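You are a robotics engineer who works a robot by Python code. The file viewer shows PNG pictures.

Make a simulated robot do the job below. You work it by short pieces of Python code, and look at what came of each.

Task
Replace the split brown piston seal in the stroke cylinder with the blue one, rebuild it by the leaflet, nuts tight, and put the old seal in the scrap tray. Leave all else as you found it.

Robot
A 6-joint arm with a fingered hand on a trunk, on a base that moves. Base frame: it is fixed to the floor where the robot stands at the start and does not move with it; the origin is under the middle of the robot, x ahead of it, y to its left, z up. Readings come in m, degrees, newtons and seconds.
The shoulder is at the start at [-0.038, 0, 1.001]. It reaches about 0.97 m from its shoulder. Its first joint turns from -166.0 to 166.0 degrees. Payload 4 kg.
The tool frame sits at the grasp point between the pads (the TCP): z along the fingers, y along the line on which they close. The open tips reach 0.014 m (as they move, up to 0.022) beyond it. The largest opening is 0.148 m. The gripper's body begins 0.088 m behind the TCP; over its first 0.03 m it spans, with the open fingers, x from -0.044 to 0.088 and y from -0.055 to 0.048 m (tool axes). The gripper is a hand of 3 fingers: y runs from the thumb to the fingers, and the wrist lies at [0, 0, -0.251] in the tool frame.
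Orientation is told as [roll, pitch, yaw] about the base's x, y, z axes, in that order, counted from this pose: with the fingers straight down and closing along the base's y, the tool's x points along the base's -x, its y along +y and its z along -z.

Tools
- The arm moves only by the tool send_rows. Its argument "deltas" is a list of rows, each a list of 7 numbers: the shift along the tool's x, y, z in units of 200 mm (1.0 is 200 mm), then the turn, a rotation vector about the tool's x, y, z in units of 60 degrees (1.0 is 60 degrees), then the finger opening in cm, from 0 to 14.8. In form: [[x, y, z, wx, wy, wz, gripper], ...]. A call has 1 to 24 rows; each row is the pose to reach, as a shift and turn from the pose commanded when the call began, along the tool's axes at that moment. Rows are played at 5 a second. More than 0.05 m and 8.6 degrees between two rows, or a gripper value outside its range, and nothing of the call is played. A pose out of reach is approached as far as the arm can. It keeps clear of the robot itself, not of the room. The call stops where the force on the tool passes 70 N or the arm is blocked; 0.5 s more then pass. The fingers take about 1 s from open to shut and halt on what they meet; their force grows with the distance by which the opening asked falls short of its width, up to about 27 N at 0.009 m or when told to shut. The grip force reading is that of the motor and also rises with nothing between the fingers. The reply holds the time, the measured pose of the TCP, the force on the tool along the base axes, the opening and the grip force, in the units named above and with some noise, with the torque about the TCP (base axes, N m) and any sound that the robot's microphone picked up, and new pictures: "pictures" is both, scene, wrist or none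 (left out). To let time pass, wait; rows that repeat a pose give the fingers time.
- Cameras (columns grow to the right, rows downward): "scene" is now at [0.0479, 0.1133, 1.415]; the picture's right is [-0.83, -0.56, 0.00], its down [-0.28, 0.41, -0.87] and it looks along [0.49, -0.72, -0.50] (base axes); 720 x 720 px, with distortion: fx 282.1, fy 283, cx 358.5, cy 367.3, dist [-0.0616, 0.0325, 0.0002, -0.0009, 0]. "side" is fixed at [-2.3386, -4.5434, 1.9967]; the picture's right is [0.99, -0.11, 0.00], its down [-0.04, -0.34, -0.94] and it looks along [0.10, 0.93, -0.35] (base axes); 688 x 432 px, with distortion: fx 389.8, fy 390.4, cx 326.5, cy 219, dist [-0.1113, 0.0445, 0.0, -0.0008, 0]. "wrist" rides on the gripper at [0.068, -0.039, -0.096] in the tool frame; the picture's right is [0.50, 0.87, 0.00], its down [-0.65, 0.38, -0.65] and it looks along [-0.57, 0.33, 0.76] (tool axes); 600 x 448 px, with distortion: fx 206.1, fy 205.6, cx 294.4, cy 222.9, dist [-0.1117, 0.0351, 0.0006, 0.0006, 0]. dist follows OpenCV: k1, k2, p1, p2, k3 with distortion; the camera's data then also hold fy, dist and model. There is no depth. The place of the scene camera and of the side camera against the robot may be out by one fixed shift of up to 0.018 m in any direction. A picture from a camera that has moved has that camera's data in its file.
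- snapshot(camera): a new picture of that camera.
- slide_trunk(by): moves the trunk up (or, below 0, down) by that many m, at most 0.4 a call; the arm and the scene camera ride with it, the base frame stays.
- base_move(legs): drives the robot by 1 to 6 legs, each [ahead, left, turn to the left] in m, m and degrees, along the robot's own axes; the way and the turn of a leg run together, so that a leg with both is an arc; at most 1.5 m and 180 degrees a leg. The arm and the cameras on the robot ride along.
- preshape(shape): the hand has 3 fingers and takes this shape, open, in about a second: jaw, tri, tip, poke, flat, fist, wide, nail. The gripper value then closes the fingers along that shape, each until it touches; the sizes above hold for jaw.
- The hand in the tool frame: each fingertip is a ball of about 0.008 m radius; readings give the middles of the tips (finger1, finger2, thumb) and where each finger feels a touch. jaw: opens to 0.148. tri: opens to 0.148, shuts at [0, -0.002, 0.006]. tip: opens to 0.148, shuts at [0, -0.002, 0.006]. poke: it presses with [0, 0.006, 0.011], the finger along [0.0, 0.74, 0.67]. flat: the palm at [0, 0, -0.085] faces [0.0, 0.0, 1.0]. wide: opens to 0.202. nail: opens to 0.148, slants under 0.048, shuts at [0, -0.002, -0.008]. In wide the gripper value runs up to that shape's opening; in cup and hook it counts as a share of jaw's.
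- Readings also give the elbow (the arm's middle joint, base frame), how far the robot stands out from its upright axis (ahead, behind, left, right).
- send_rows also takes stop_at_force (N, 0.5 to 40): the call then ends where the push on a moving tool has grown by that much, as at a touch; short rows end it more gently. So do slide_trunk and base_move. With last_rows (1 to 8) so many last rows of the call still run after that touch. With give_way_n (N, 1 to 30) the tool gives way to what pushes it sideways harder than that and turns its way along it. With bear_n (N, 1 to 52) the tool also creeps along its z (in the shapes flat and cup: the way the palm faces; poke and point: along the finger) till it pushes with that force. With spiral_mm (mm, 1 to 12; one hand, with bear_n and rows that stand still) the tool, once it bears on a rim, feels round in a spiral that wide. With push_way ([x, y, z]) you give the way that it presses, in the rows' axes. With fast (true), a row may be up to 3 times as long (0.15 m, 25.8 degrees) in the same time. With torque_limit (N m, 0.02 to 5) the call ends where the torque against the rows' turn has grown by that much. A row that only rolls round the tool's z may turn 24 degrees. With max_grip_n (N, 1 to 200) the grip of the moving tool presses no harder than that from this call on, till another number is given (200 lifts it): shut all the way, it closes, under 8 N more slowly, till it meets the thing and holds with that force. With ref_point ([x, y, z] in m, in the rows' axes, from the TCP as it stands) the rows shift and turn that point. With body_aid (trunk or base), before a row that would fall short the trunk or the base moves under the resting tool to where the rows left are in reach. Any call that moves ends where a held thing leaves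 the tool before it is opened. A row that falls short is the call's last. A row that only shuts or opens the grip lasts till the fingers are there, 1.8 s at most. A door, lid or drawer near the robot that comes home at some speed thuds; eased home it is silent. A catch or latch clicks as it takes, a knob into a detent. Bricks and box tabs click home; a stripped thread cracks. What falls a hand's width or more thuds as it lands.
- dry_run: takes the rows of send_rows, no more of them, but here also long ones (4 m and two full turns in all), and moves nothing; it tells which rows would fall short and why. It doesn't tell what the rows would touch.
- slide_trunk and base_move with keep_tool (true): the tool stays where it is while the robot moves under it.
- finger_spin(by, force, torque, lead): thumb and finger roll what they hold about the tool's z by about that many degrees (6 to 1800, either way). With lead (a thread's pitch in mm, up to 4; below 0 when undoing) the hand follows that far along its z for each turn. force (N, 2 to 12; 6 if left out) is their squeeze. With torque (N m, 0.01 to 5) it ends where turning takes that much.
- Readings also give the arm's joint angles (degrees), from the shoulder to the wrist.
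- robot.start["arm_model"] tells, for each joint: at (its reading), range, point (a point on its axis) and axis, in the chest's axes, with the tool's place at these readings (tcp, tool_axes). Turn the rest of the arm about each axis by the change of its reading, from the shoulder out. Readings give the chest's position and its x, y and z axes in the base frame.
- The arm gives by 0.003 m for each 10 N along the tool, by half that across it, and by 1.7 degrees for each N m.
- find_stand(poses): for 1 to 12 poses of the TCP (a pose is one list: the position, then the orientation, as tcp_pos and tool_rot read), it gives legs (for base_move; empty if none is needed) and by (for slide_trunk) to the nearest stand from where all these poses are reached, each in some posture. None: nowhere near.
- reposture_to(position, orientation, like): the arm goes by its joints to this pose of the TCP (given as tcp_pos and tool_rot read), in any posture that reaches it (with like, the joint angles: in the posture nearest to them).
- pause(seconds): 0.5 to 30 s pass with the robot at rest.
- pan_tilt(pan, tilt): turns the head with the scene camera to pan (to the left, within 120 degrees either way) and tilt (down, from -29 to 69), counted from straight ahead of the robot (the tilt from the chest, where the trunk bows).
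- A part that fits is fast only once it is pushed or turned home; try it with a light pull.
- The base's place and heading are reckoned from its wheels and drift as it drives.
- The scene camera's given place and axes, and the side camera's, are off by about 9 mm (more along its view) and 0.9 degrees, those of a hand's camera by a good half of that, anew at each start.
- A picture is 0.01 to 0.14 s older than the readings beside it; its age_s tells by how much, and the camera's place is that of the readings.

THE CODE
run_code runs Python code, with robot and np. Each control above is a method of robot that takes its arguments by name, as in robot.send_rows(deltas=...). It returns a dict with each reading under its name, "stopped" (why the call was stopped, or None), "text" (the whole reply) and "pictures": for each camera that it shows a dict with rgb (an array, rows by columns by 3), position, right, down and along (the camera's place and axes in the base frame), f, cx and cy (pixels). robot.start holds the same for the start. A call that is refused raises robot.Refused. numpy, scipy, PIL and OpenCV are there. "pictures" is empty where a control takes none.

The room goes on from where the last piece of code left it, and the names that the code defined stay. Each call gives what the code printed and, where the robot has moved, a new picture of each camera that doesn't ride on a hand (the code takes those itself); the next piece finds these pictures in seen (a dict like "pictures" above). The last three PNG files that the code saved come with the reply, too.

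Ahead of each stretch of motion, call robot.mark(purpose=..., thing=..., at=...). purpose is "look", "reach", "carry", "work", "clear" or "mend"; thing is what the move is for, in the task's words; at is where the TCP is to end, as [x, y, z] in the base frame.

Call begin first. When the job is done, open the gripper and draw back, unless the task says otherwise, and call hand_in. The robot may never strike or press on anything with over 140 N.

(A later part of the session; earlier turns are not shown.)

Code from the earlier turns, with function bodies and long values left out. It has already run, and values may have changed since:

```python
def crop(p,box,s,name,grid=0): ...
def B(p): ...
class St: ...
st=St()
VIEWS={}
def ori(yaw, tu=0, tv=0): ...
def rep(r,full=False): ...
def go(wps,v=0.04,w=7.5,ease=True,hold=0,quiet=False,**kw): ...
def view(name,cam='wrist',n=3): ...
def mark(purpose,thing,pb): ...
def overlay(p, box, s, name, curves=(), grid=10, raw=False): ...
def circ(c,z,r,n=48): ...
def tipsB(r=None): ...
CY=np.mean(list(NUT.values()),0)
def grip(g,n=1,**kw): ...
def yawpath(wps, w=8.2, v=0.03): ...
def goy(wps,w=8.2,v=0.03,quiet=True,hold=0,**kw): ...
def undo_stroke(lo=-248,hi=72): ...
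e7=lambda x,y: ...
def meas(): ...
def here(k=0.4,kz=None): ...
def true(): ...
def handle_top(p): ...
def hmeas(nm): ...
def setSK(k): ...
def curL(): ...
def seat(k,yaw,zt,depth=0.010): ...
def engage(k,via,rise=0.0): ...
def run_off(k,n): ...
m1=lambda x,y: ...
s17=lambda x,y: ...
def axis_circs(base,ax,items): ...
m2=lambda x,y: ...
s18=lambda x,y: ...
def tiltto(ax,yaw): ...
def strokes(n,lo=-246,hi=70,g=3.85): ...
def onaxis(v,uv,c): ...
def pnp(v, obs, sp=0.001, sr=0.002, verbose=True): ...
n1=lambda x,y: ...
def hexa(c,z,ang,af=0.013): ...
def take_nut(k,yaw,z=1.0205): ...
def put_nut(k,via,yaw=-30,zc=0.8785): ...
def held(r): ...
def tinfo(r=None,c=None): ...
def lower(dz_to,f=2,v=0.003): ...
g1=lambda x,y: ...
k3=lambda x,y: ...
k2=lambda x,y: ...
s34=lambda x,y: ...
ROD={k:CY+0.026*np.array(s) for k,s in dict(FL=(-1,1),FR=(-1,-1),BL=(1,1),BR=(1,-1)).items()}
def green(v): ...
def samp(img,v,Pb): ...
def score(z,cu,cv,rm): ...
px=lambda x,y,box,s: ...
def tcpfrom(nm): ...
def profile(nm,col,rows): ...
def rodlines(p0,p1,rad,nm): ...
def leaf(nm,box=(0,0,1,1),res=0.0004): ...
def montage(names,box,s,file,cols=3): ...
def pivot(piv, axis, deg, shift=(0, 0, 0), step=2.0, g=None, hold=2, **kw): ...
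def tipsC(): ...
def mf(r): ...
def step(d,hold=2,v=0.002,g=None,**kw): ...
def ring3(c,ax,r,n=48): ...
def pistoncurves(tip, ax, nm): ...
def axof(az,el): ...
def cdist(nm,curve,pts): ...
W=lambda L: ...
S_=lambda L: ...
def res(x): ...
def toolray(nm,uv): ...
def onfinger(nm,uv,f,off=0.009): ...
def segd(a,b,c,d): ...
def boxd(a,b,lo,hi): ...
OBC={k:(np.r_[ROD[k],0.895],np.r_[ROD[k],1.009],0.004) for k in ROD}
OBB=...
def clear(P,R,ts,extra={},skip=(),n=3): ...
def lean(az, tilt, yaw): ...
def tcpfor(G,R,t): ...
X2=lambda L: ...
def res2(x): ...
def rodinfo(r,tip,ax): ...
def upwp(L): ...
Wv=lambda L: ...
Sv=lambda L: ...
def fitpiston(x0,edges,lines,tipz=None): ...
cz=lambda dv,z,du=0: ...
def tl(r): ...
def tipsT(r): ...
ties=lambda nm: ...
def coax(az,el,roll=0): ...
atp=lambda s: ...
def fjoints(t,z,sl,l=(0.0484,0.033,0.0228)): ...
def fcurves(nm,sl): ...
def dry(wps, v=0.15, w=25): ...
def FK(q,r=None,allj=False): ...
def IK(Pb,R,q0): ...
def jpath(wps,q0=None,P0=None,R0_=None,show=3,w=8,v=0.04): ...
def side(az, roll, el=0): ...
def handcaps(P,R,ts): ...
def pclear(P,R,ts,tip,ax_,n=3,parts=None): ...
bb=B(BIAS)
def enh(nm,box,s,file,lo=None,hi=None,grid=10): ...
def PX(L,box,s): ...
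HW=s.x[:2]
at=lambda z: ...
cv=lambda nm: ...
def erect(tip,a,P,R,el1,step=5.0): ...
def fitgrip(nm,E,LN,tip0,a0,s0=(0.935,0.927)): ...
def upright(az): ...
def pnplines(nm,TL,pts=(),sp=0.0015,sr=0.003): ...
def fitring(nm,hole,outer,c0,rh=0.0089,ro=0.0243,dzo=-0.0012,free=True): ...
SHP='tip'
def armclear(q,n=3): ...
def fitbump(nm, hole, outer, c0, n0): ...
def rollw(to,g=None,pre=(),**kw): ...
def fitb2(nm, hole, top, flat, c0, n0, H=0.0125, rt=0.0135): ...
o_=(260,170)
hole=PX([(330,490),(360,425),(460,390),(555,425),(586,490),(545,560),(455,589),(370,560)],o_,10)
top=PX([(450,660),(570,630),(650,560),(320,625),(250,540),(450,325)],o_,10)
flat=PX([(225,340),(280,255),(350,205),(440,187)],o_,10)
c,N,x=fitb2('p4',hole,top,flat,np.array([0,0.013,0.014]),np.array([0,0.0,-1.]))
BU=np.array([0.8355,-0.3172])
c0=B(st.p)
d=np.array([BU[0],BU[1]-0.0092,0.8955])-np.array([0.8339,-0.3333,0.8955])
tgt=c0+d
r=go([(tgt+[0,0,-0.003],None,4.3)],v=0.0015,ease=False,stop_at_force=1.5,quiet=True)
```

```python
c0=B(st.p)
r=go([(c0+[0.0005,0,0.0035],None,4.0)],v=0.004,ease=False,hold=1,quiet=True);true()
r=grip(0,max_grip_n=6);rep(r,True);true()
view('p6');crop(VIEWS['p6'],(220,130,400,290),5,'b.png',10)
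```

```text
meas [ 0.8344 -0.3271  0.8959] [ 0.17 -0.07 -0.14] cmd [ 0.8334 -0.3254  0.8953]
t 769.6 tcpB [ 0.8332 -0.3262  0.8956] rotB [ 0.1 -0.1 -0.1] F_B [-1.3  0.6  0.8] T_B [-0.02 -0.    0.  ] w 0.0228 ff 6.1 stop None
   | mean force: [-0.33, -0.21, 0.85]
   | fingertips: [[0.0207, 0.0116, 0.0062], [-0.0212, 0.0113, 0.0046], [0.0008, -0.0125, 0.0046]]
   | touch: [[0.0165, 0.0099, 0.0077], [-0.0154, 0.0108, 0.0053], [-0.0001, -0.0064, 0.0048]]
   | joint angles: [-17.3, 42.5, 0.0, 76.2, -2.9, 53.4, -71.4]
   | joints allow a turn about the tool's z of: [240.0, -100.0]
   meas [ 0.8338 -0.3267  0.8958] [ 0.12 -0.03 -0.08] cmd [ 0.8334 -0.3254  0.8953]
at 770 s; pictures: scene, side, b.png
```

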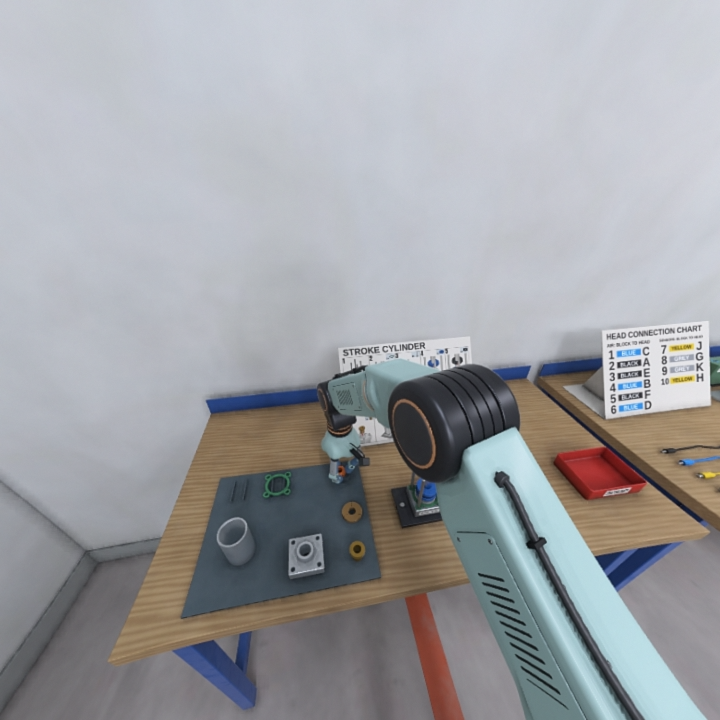

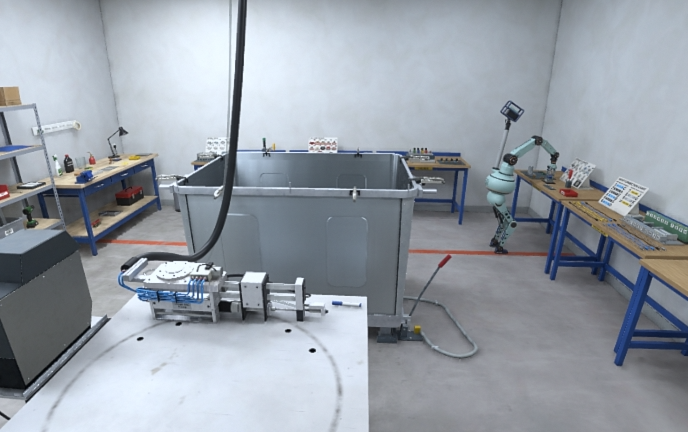

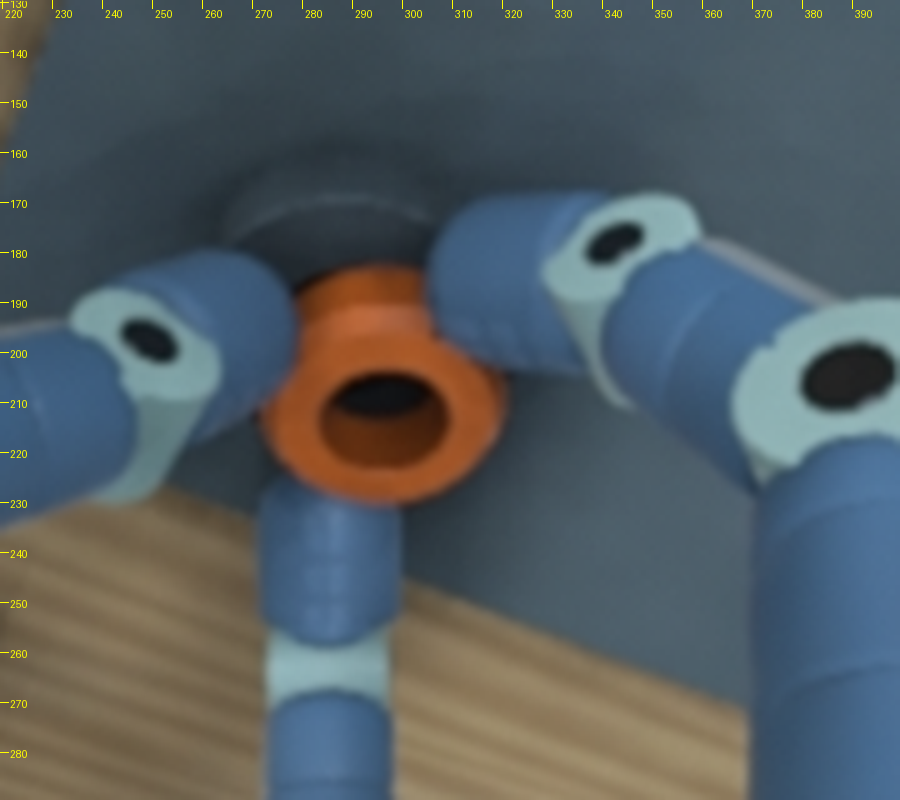

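```python
c0=B(st.p);tgt=np.array([CY[0]-0.001,CY[1]-0.0095,1.056])
mark('carry','orange bumper',tgt)
r=go([(c0+[0,0,0.016],None,0)],v=0.006,ease=False,quiet=True);rep(r,True)
ok=r.get('touch') and all(t is not None and len(t) for t in r['touch'])
if ok and not r['stopped']:
    r=go([([0.825,-0.345,0.985],None),([0.785,-0.42,1.06],None),([0.735,-0.505,1.066],None),(tgt,None)],v=0.028,quiet=True);rep(r,True)
true();view('p7');crop(VIEWS['p7'],(0,0,600,448),1.6,'a.png',50);crop(VIEWS['p7'],(220,110,400,270),5,'b.png',10)
```

```text
t 770.5 tcpB [ 0.8321 -0.3265  0.9096] rotB [ 0.1 -0.1 -0.1] F_B [-0.1 -0.3  0.4] T_B [-0.02 -0.04  0.03] w 0.0231 ff 5.7 stop None
   | fingertips: [[0.0201, 0.0106, 0.0061], [-0.0216, 0.0112, 0.0061], [0.0008, -0.0125, 0.0046]]
   | touch: [[0.014, 0.0115, 0.0057], [-0.015, 0.0111, 0.0062], [-0.0003, -0.0063, 0.0054]]
   | joint angles: [-17.4, 41.1, 0.0, 76.2, -2.9, 54.7, -71.4]
   | joints allow a turn about the tool's z of: [240.0, -100.0]
t 773.6 tcpB [ 0.7194 -0.524   1.0537] rotB [ 0.2 -0.1 -0.1] F_B [-0.3 -0.5 -0.9] T_B [ 0.03 -0.    0.02] w 0.0225 ff 6.1 stop None
   | fingertips: [[0.0201, 0.0106, 0.0061], [-0.0216, 0.0112, 0.0061], [0.0008, -0.0125, 0.0046]]
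   | touch: [[0.0141, 0.0107, 0.0065], [-0.0155, 0.0112, 0.0061], [0.0002, -0.0067, 0.0046]]
   | joint angles: [2.6, 10.9, 0.0, 102.3, 0.7, 58.4, -93.2]
   | joints allow a turn about the tool's z of: [260.0, -80.0]
   meas [ 0.7205 -0.5245  1.0548] [ 0.17 -0.08 -0.08] cmd [ 0.7205 -0.5239  1.056 ]
at 774 s; pictures: scene, side, a.png, b.png
```

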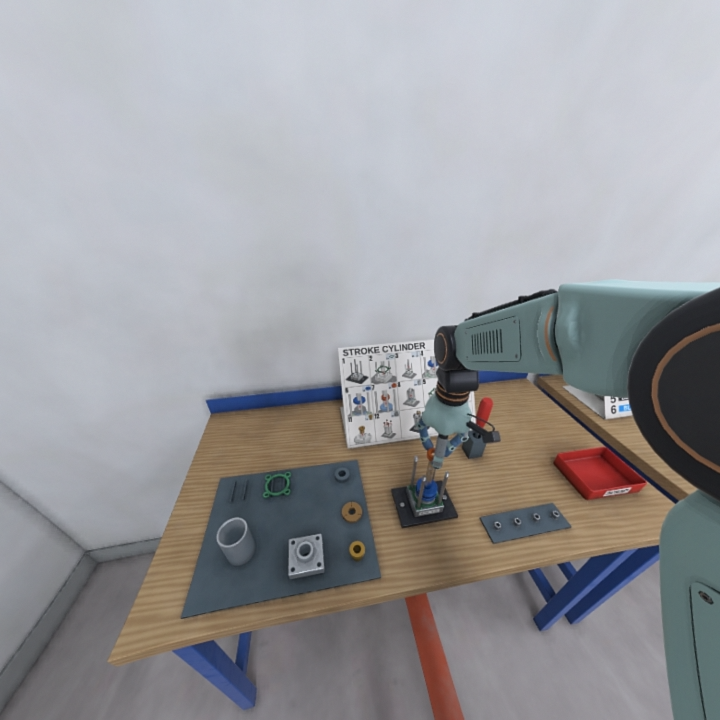

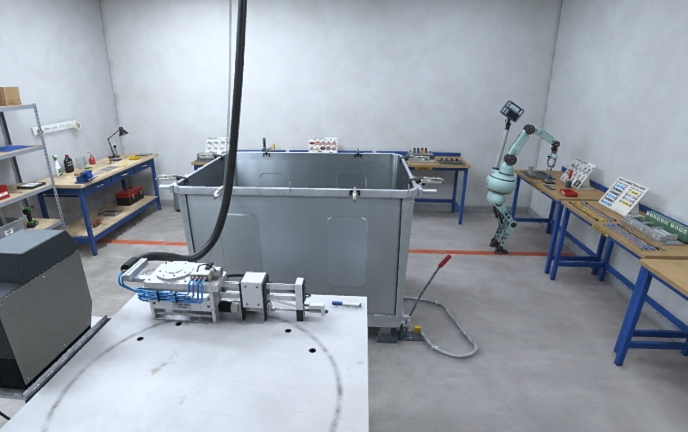

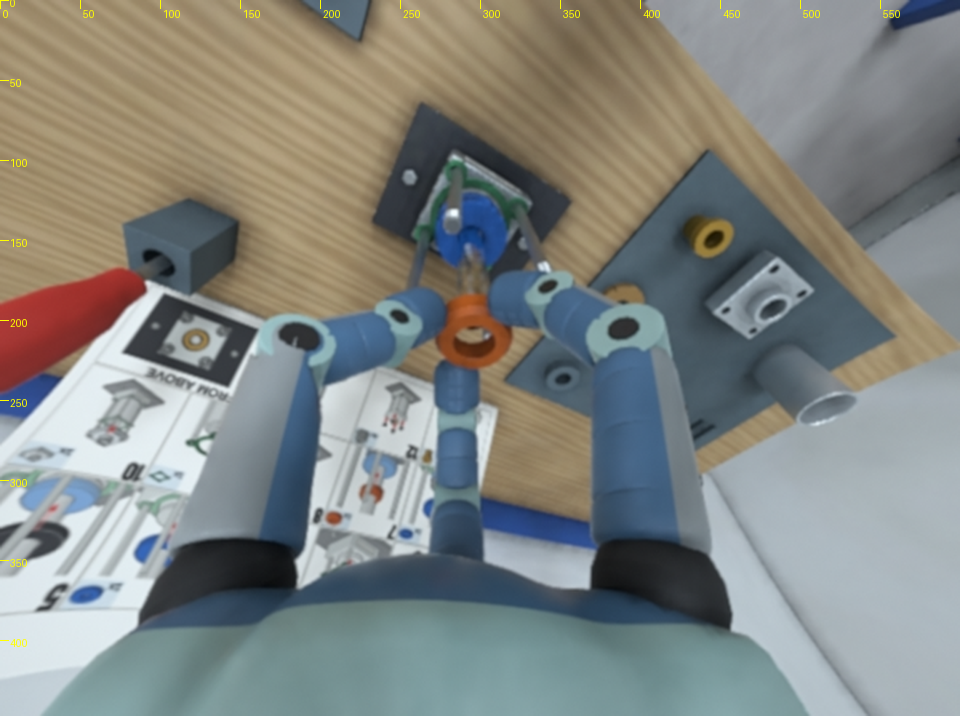

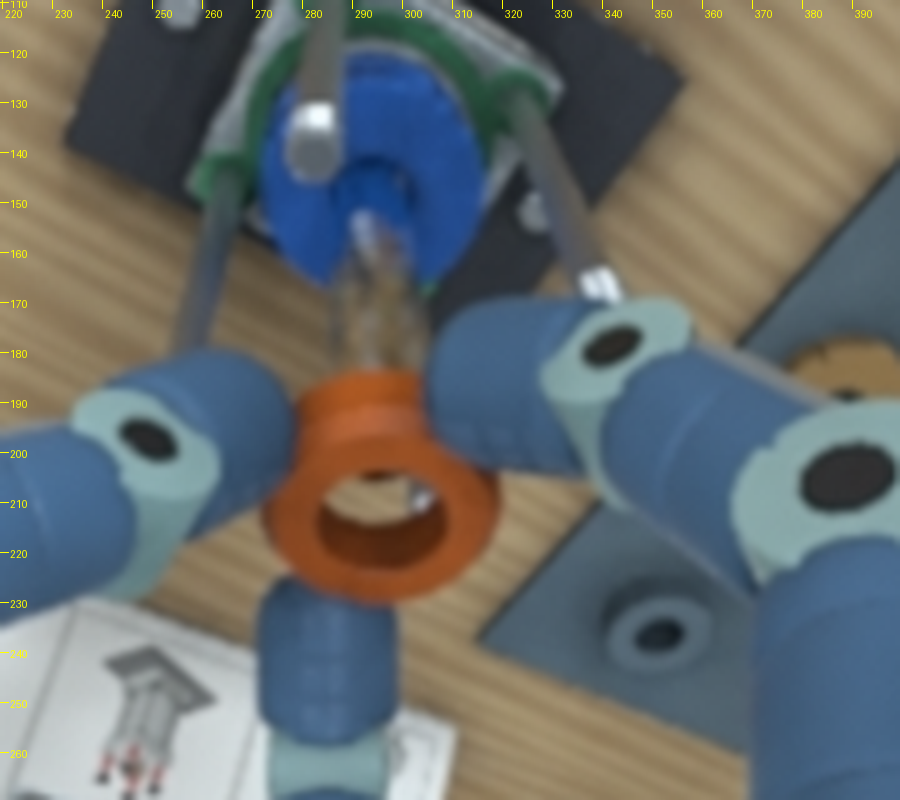

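```python
overlay('p7',(230,90,350,240),6.5,'a.png',[circ(CY,1.031,0.008),circ(ROD['FR'],1.012,0.004),circ(CY,0.9355,0.0245)]+list(rodlines(np.array([*CY,0.94]),np.array([*CY,1.031]),0.008,'p7')))
crop(VIEWS['p7'],(260,160,340,240),11,'b.png',10)
crop(VIEWS['p7'],(220,50,370,170),6,'c.png',10)
```

```text
at 774 s; pictures: a.png, b.png, c.png
```

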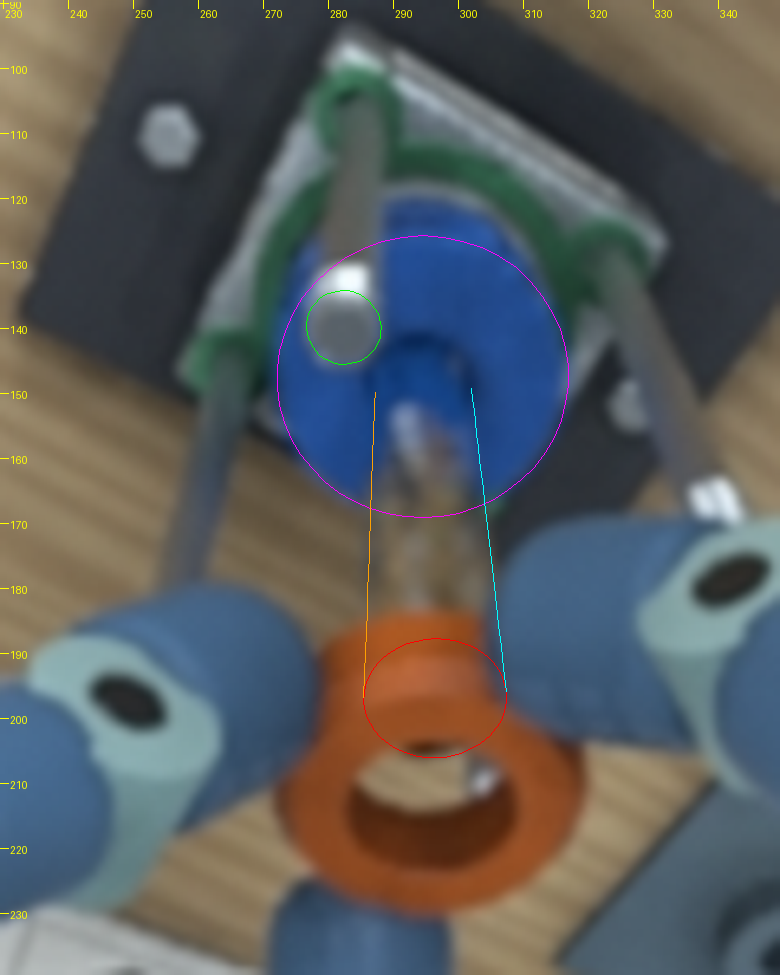

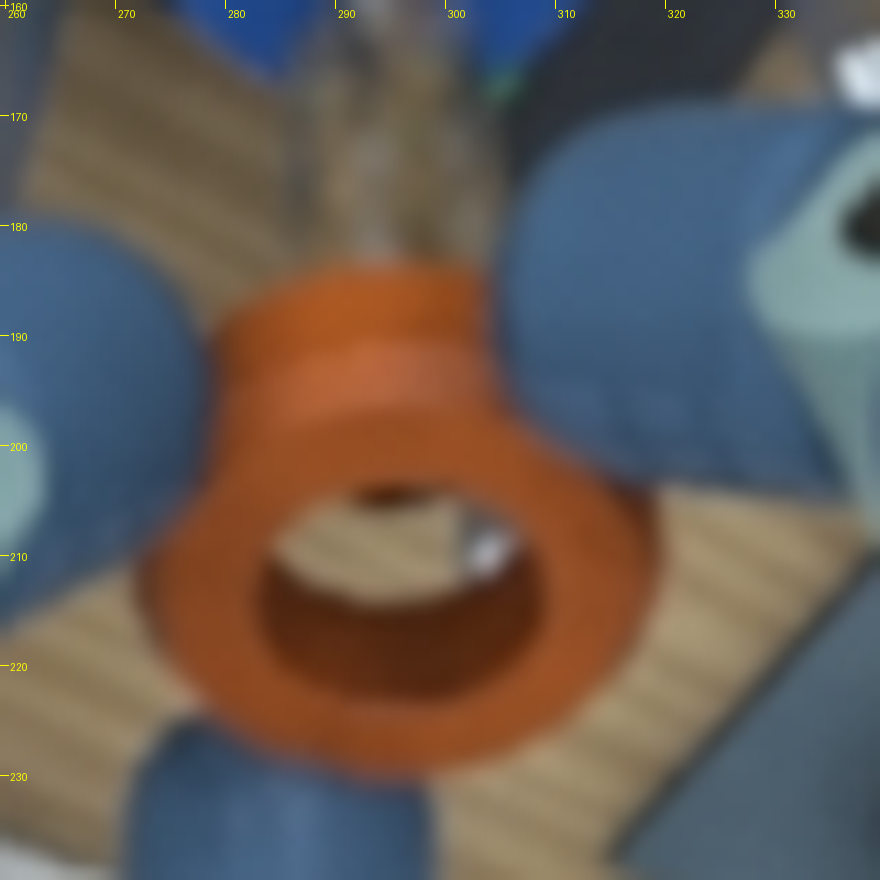

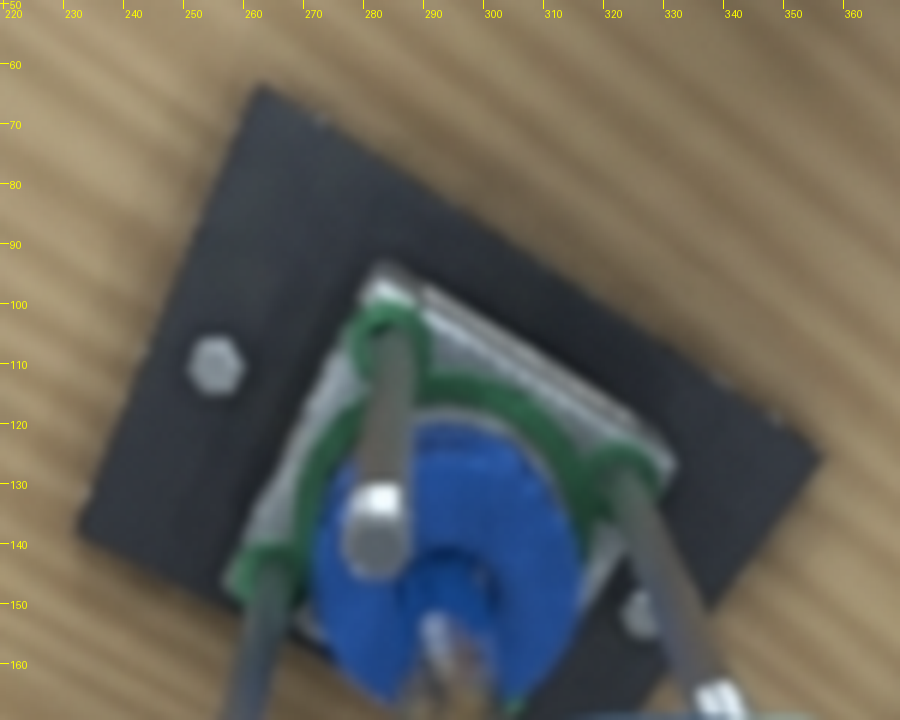

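```python
q=PX([(260,82),(826,455),(75,530),(216,366),(377,540)],(220,50),6)
pnp('p7',[('plFR',q[0]),('plFL',q[1]),('plBR',q[2]),('boltR',q[3]),([*ROD['FR'],1.012],q[4])])
print(tcpfrom('p7'))
o2=(260,160)
hole=PX([(253,600),(285,525),(395,480),(510,522),(548,595),(505,675),(400,703),(290,672)],o2,11)
top=PX([(395,783),(520,752),(610,670),(250,735),(170,650),(390,408)],o2,11)
flat=PX([(220,330),(290,280),(390,262),(470,272)],o2,11)
c,N,x=fitb2('p7',hole,top,flat,np.array([0,0.009,0.015]),np.array([0,0.0,-1.]))
overlay('p7',(260,130,340,240),9,'a.png',[circ(CY,1.031,0.008),ring3(c,N,0.0087),ring3(c+N*0.0125,N,0.0087),ring3(c,N,0.0162)]+list(rodlines(np.array([*CY,0.94]),np.array([*CY,1.031]),0.008,'p7')))
```

```text
p7 dv [0.  0.3 0.4] [0.17 0.02 0.02] res [[-0.2, -0.2], [-0.2, -0.1], [0.2, -0.4], [0.4, 0.0], [-0.1, 0.5]]
(array([ 0.7206, -0.5245,  1.0547]), array([ 0.0851,  0.1042, -0.0721]))
centre tool [-0.0011  0.0097  0.0161] bench [ 0.7217 -0.5147  1.0386] n bench [ 0.0108 -0.0317  0.9994] tilt 1.9 rt 0.014 res 0.33 pinch above flat 0.01 pinch off axis [-0.0004  0.0015  0.0001]
at 774 s; pictures: a.png
```

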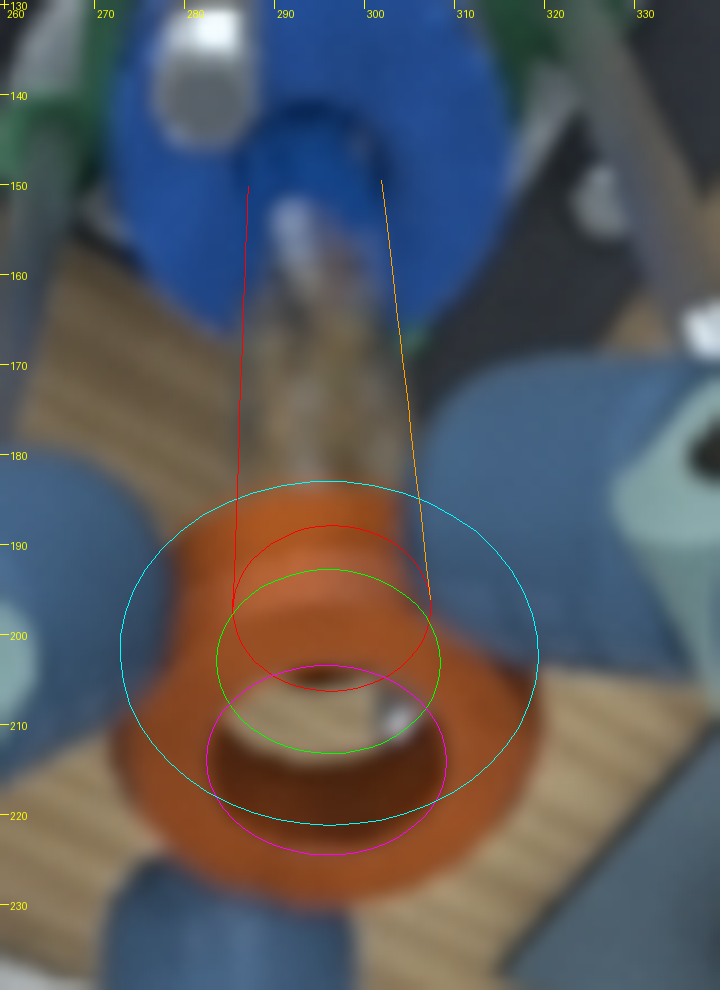

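```python
c0=B(st.p);mark('carry','orange bumper',[c0[0],c0[1],0.953])
r=go([(c0+[0,0,-0.019],None,0)],v=0.002,ease=False,stop_at_force=2.5,quiet=True);rep(r,True)
true();view('p8');crop(VIEWS['p8'],(220,110,400,270),5,'b.png',10)
```

```text
t 775.9 tcpB [ 0.7203 -0.5247  1.0343] rotB [ 0.1 -0.1 -0.1] F_B [1.1 1.4 1.3] T_B [ 0.01 -0.02  0.  ] w 0.022 ff 6.0 stop None
   | fingertips: [[0.0201, 0.0106, 0.0061], [-0.0206, 0.0114, 0.0047], [0.0008, -0.0125, 0.0046]]
   | touch: [[0.0134, 0.0103, 0.0062], [-0.0151, 0.0108, 0.005], [-0.0002, -0.0071, 0.0051]]
   | joint angles: [2.5, 12.3, 0.0, 103.8, 0.6, 55.6, -93.1]
   | joints allow a turn about the tool's z of: [260.0, -80.0]
   meas [ 0.7206 -0.5252  1.0358] [ 0.04 -0.04 -0.08] cmd [ 0.7205 -0.5239  1.037 ]
at 776 s; pictures: scene, side, b.png
```

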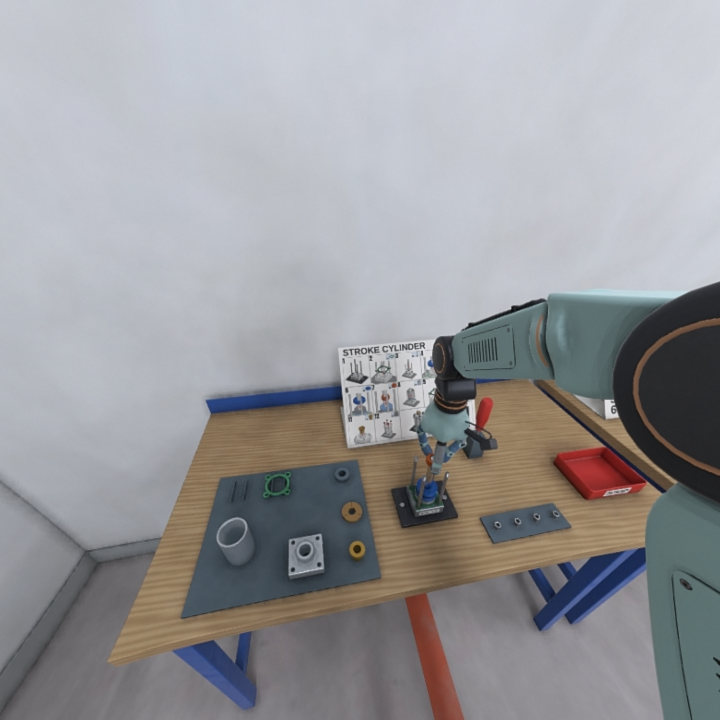

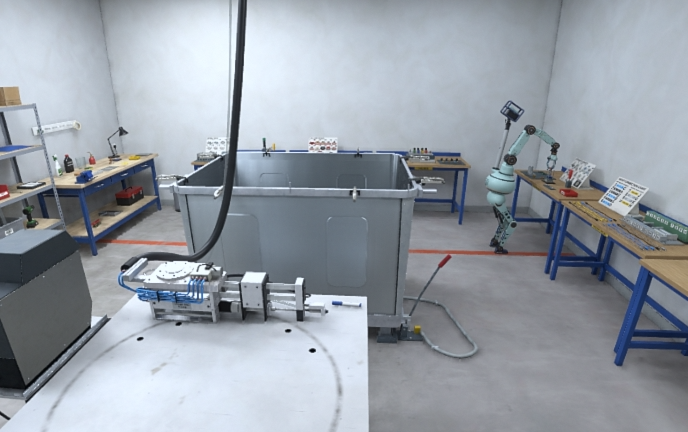

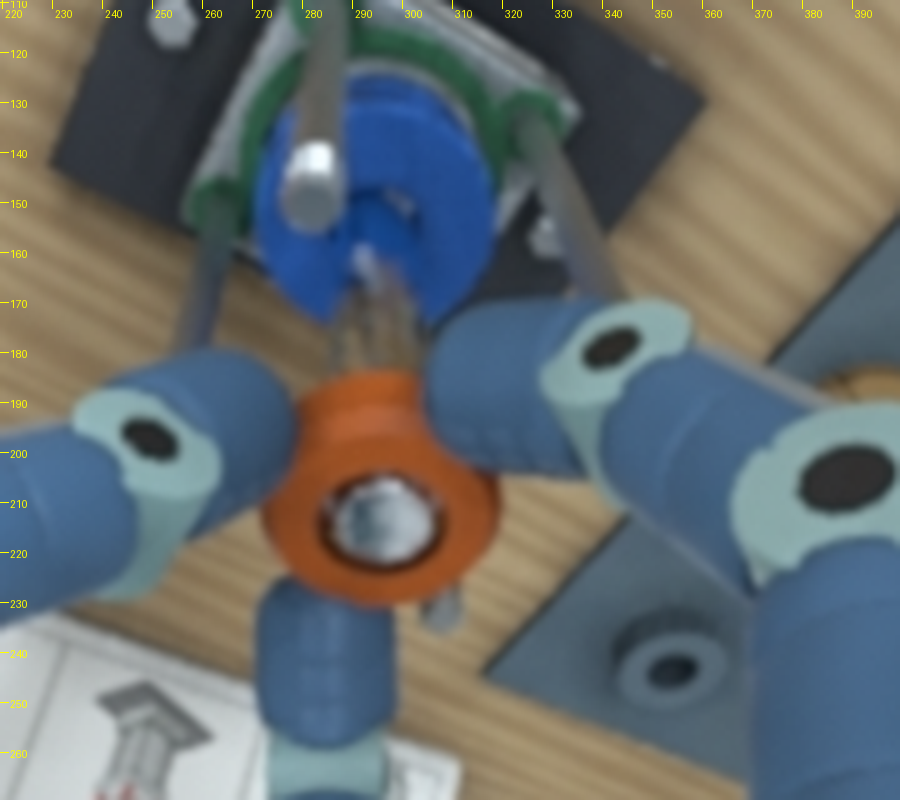

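```python
c0=B(st.p)
r=go([([c0[0]+0.0003,c0[1]+0.0003,0.966],None,0)],v=0.005,ease=False,stop_at_force=3,quiet=True);rep(r,True)
if not r['stopped']:
    r=go([([c0[0]+0.0003,c0[1]+0.0003,0.950],None,0)],v=0.002,ease=False,stop_at_force=3,quiet=True);rep(r,True)
true();view('p9');crop(VIEWS['p9'],(200,110,400,290),4.5,'b.png',10)
```

```text
t 779.3 tcpB [ 0.7197 -0.5239  0.9642] rotB [ 0.1 -0.1 -0.1] F_B [1.  1.6 0.5] T_B [ 0.04 -0.01  0.02] w 0.0227 ff 5.7 stop None
   | fingertips: [[0.0188, 0.0109, 0.0056], [-0.0206, 0.0114, 0.0047], [0.0008, -0.0125, 0.0046]]
   | touch: [[0.0141, 0.0108, 0.0048], [-0.0151, 0.0105, 0.0049], [0.0005, -0.0056, 0.0046]]
   | joint angles: [2.5, 18.2, 0.0, 108.0, 0.7, 45.5, -93.3]
   | joints allow a turn about the tool's z of: [260.0, -80.0]
t 781.9 tcpB [ 0.7194 -0.5249  0.9493] rotB [ 0.1 -0.1 -0.1] F_B [0.3 0.5 0.5] T_B [-0.03 -0.01  0.  ] w 0.0224 ff 5.8 stop stopped in row 9: the force on the tool changed by as much as was asked; the commanded pose now lies on the row's line, as far along as the tool got
   | fingertips: [[0.0188, 0.0109, 0.0056], [-0.0215, 0.0124, 0.0054], [0.0002, -0.0124, 0.0046]]
   | touch: [[0.0141, 0.0114, 0.0055], [-0.015, 0.0121, 0.0041], [-0.0001, -0.0088, 0.0077]]
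   | joint angles: [2.4, 19.6, 0.0, 108.6, 0.7, 43.4, -93.2]
   | joints allow a turn about the tool's z of: [260.0, -80.0]
   | stopped in row 9: the force on the tool changed by as much as was asked; the commanded pose now lies on the row's line, as far along as the tool got
   meas [ 0.7209 -0.5251  0.9504] [ 0.07 -0.04 -0.11] cmd [ 0.7208 -0.5236  0.95  ]
at 782 s; pictures: scene, side, b.png
```

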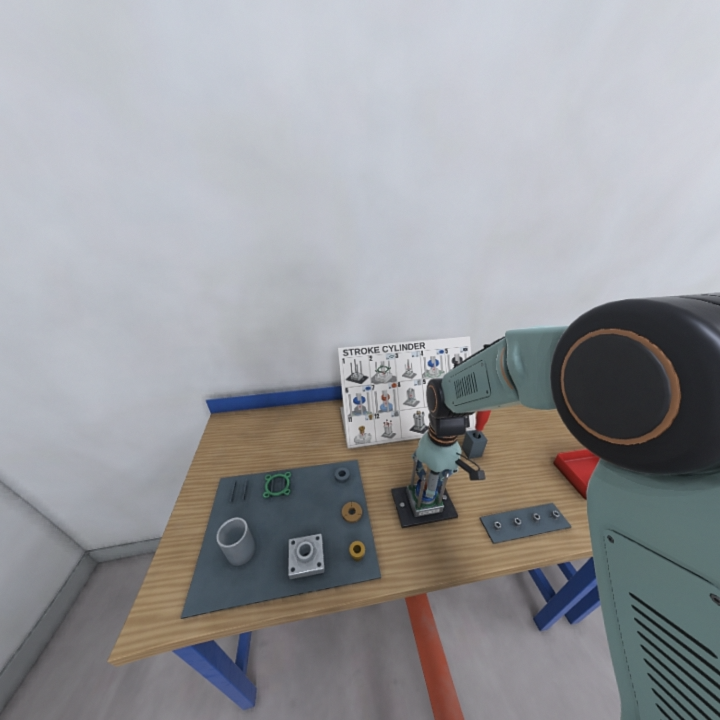

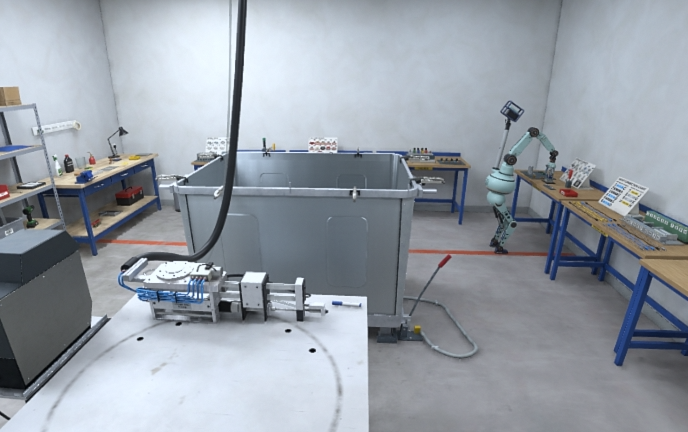

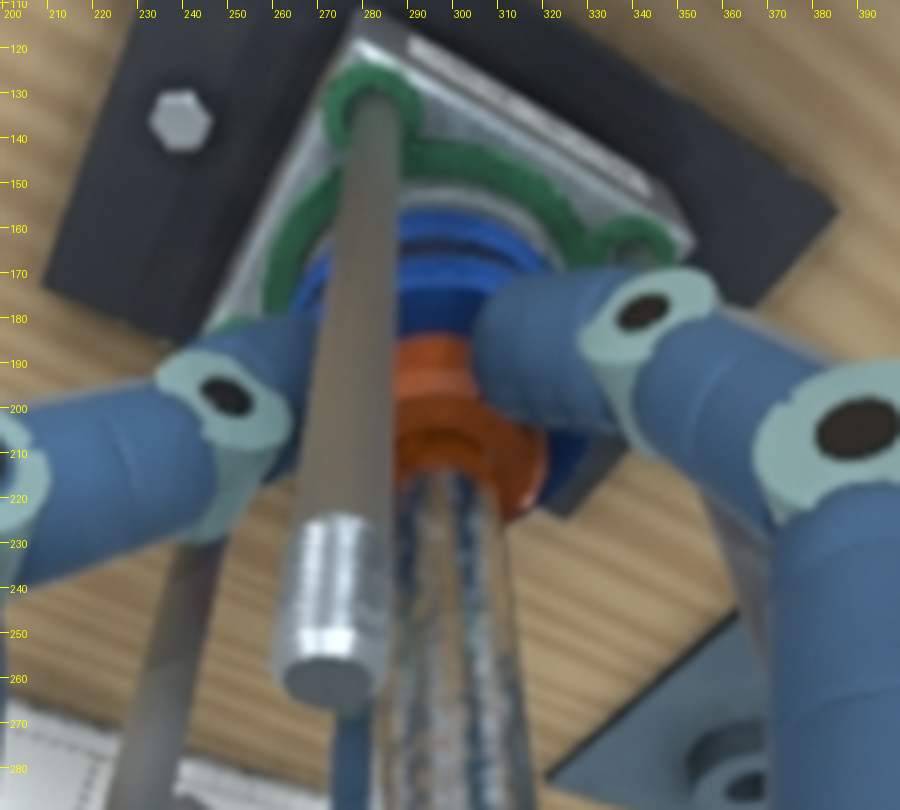

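```python
q=PX([(841,211),(40,287),(181,121),(327,682),(567,519)],(200,110),4.5)
pnp('p9',[('plFL',q[0]),('plBR',q[1]),('boltR',q[2]),([*ROD['FR'],1.012],q[3]),('plBL',q[4])])
print(tcpfrom('p9'))
overlay('p9',(260,145,340,235),10,'a.png',[circ(CY,0.9355,0.0162),circ(CY,0.948,0.014),circ(CY,0.9355,0.0245),circ(CY,0.9445,0.0162)])
crop(VIEWS['p9'],(260,145,340,235),10,'b.png',10)
print(st.r['text']);print(list(VIEWS.keys()))
```

```text
p9 dv [ 0.1 -1.4  1.5] [ 0.05  0.01 -0.01] res [[-0.1, -0.3], [0.3, -1.1], [-0.1, 0.5], [0.0, 0.0], [-0.2, 0.1]]
(array([ 0.7211, -0.5248,  0.9487]), array([ 0.011 ,  0.0621, -0.1212]))
time_s: 781.9
tcp_pos: [0.6104, -0.6485, 0.9493]
tool_rot: [0.1, -0.1, -10.7]
wrist_force: [0.4, 0.4, 0.5]
wrist_torque: [-0.03, 0.0, 0.0]
width: 0.0224
finger_force: 5.8
shape: tip
fingertips: [[0.0188, 0.0109, 0.0056], [-0.0215, 0.0124, 0.0054], [0.0002, -0.0124, 0.0046]]
touch: [[0.0141, 0.0114, 0.0055], [-0.015, 0.0121, 0.0041], [-0.0001, -0.0088, 0.0077]]
joint angles: [2.4, 19.6, 0.0, 108.6, 0.7, 43.4, -93.2]
elbow: [0.3522, -0.5841, 1.4236]
joints allow a turn about the tool's z of: [260.0, -80.0]
trunk travel left (down, up): [-0.263, 0.054]
robot x, y, heading: [0.1744, -0.5449, -11.1]
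stands out: [0.507, 0.286, 0.349, 0.26]
chest position: [0.1202, -0.5324, 1.1177]
chest axes: [[0.9712, -0.1898, -0.1443], [0.1918, 0.9814, 0.0], [0.1416, -0.0277, 0.9895]]
head pan, tilt: [-10.0, 32.1]
stopped in row 9: the force on the tool changed by as much as was asked; the commanded pose now lies on the row's line, as far along as the tool got
['S1', 'W1', 'L1', 'S2', 'C1', 'S3', 'C2', 'S4', 'C2b', 'C3', 'S5', 'C4', 'C5', 'C6', 'C7', 'D1', 'S6', 'D2', 'D3', 'S7', 'D4', 'S8', 'D5', 'S9', 'D6', 'D7', 'D8', 'S10', 'D9', 'S11', 'D10', 'H0', 'H1', 'S12', 'D11', 'S13', 'tmp', 'S14', 'S15', 'S16', 'S17', 'M1', 'sd', 'M2', 'S18', 'M3', 'S19', 'D12', 'S20', 'S21', 'S22', 'D13', 'N1', 'N2', 'S23', 'N3', 'N4', 'S24', 'N5', 'N6', 'B1', 'S25', 'B2', 'S26', 'B3', 'B4', 'S27', 'B5', 'B6', 'S28', 'B7', 'S29', 'B8', 'B9', 'S30', 'B10', 'S31', 'B11', 'S32', 'B12', 'K1', 'K2', 'K3', 'S33', 'K4', 'G1', 'S34', 'G2', 'S35', 'G3', 'S36', 'G4', 'G5', 'G6', 'G7', 'G8', 'R1', 'R2', 'R3', 'S37', 'R4', 'S38', 'R5', 'S39', 'U1', 'S40', 'U2', 'S41', 'U3', 'U4', 'U5', 'U6', 'U7', 'U8', 'S42', 'U9', 'U10', 'U11', 'U12', 'U13', 'U14', 'U15', 'U16', 'S43', 'U17', 'S44', 'U18', 'U19', 'U20', 'U21', 'U22', 'U23', 'U24', 'U25', 'U26', 'S45', 'X1', 'S46', 'X2', 'X3', 'X4', 'X5', 'S47', 'X6', 'S48', 'X7', 'S49', 'n0', 'n0s', 'n1', 'n2', 'n2s', 'n3', 'n3s', 'n4', 'n4s', 'n5', 'n5s', 'n6', 'n7', 'n8', 'n8s', 'n9', 'n10', 'n11', 'n11s', 'n12', 'n13', 'n14', 'n15', 'n15s', 'n16', 'n17', 'n18', 'n18s', 'n19', 'n19s', 'n20', 'n21', 'n21s', 'n22', 'n23', 'n24', 'n25', 'n26', 'n26s', 'n27', 'n28', 'n29', 'n29s', 'n30', 'n30s', 'n31', 'n32', 'n33', 'p0', 'p0s', 'p1', 'p2', 'p3', 'p4', 'p5', 'p6', 'p7', 'p8', 'p9']
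at 782 s; pictures: a.png, b.png
```

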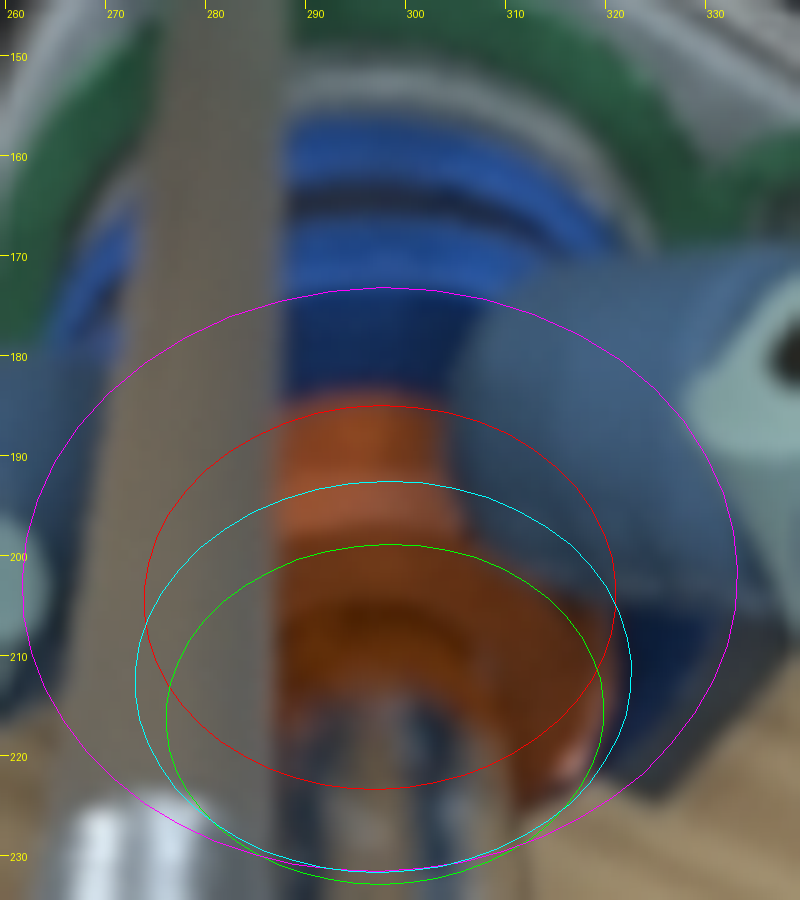

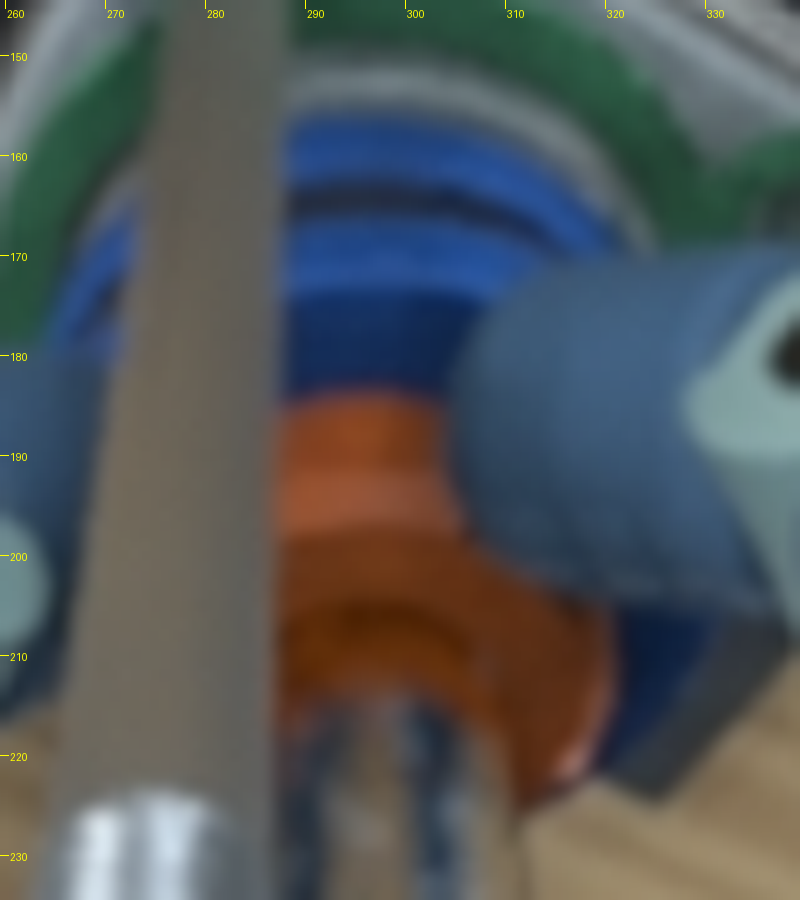

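```python
mark('work','orange bumper',B(st.p)+[0,0,0.003])
r=go([(B(st.p)+[0,0,0.003],None,0)],v=0.001,ease=False,hold=2,stop_at_force=3,quiet=True);rep(r,True);print(mf(r))
true();view('p10');montage(['p9','p10'],(260,145,340,235),7,'a.png',2)
```

```text
t 783.2 tcpB [ 0.7192 -0.523   0.9511] rotB [ 0.1 -0.1 -0.1] F_B [ 0.1  0.8 -0.5] T_B [-0.01 -0.04  0.  ] w 0.0225 ff 6.0 stop None
   | mean force: [1.57, 0.36, -0.12]
   | fingertips: [[0.0188, 0.0109, 0.0056], [-0.0208, 0.0116, 0.0047], [-0.0001, -0.013, 0.0053]]
   | touch: [[0.0141, 0.0115, 0.0054], [-0.0156, 0.0115, 0.0051], [0.0, -0.0063, 0.0046]]
   | joint angles: [2.4, 19.4, 0.0, 108.7, 0.7, 43.5, -93.2]
   | joints allow a turn about the tool's z of: [260.0, -80.0]
[ 1.48  0.64 -0.12]
   meas [ 0.7197 -0.5234  0.9512] [ 0.08 -0.07 -0.08] cmd [ 0.7208 -0.5236  0.953 ]
at 783 s; pictures: scene, side, a.png
```

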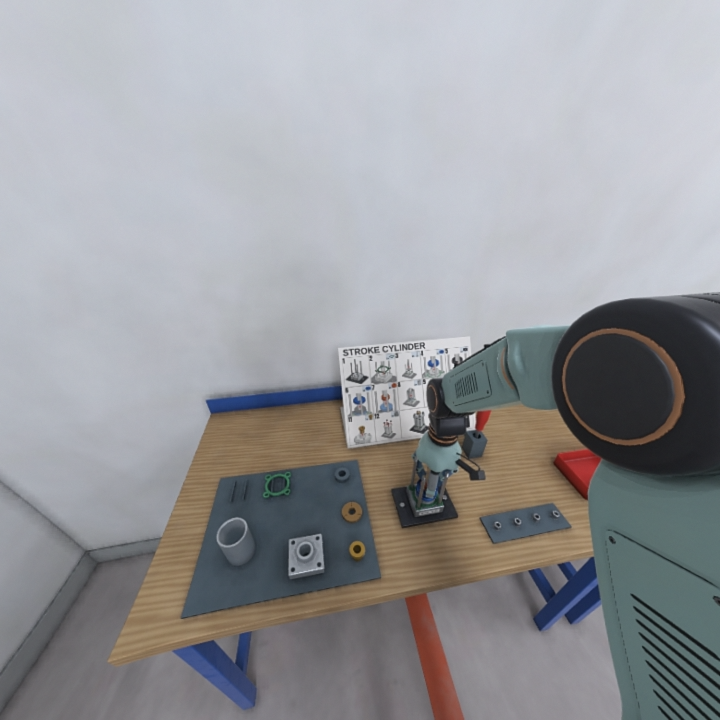

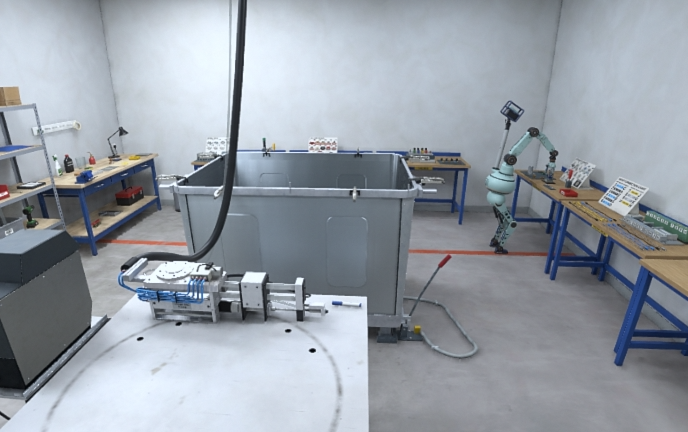

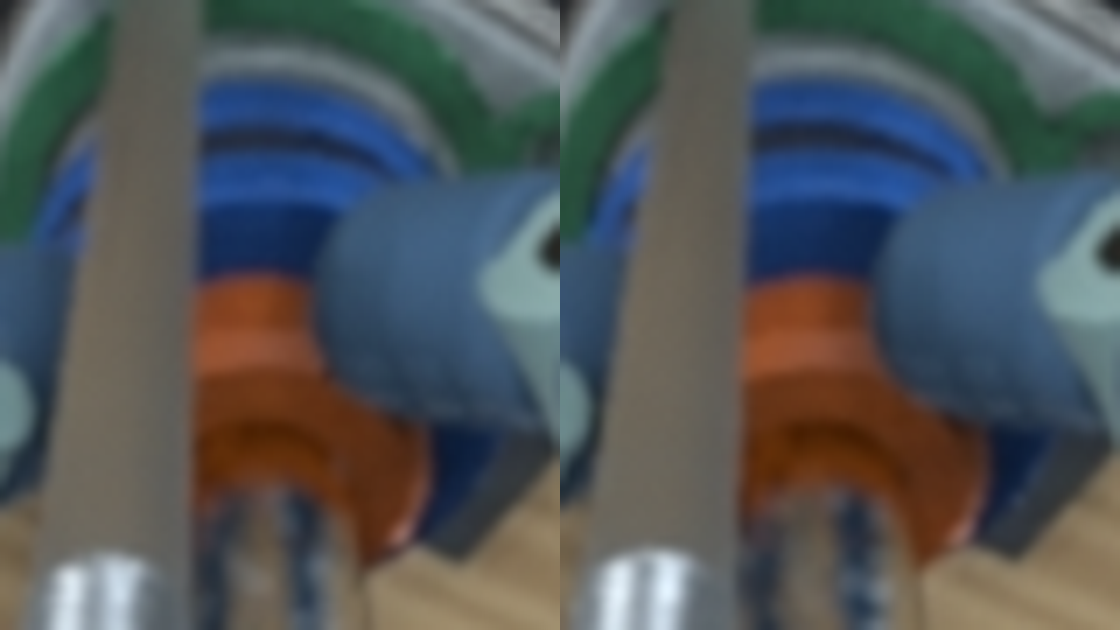

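```python
c0=B(st.p);xy=[0.7215,-0.5240]
mark('work','orange bumper',[*xy,0.958])
r=grip(3.6,max_grip_n=20);print(r.get('touch'),r['width'])
r=go([([*xy,0.9665],None,3.6)],v=0.007,ease=False,quiet=True)
r=grip(2.3);rep(r,True);true();tinfo(r)
view('p11');crop(VIEWS['p11'],(200,110,400,290),4.5,'b.png',10)
```

```text
None 0.0378
t 786.5 tcpB [ 0.7201 -0.5256  0.9644] rotB [ 0.1 -0.1 -0.1] F_B [-0.3  0.7 -0.4] T_B [ 0.02 -0.04  0.04] w 0.0212 ff 0.1 stop None
   | mean force: [0.29, 0.19, -0.24]
   | fingertips: [[0.0162, 0.009, 0.0059], [-0.0163, 0.0086, 0.0057], [0.0004, -0.0179, 0.0058]]
   | joint angles: [2.6, 18.2, 0.0, 107.9, 0.7, 45.5, -93.4]
   | joints allow a turn about the tool's z of: [260.0, -80.0]
   meas [ 0.7209 -0.5265  0.9655] [ 0.07 -0.02 -0.08] cmd [ 0.7215 -0.524   0.9665]
   tip r 0.0167 az -171 z 0.9593
   tip r 0.0163 az  -11 z 0.9595
   tip r 0.0296 az  -92 z 0.9594
at 786 s; pictures: scene, side, b.png
```

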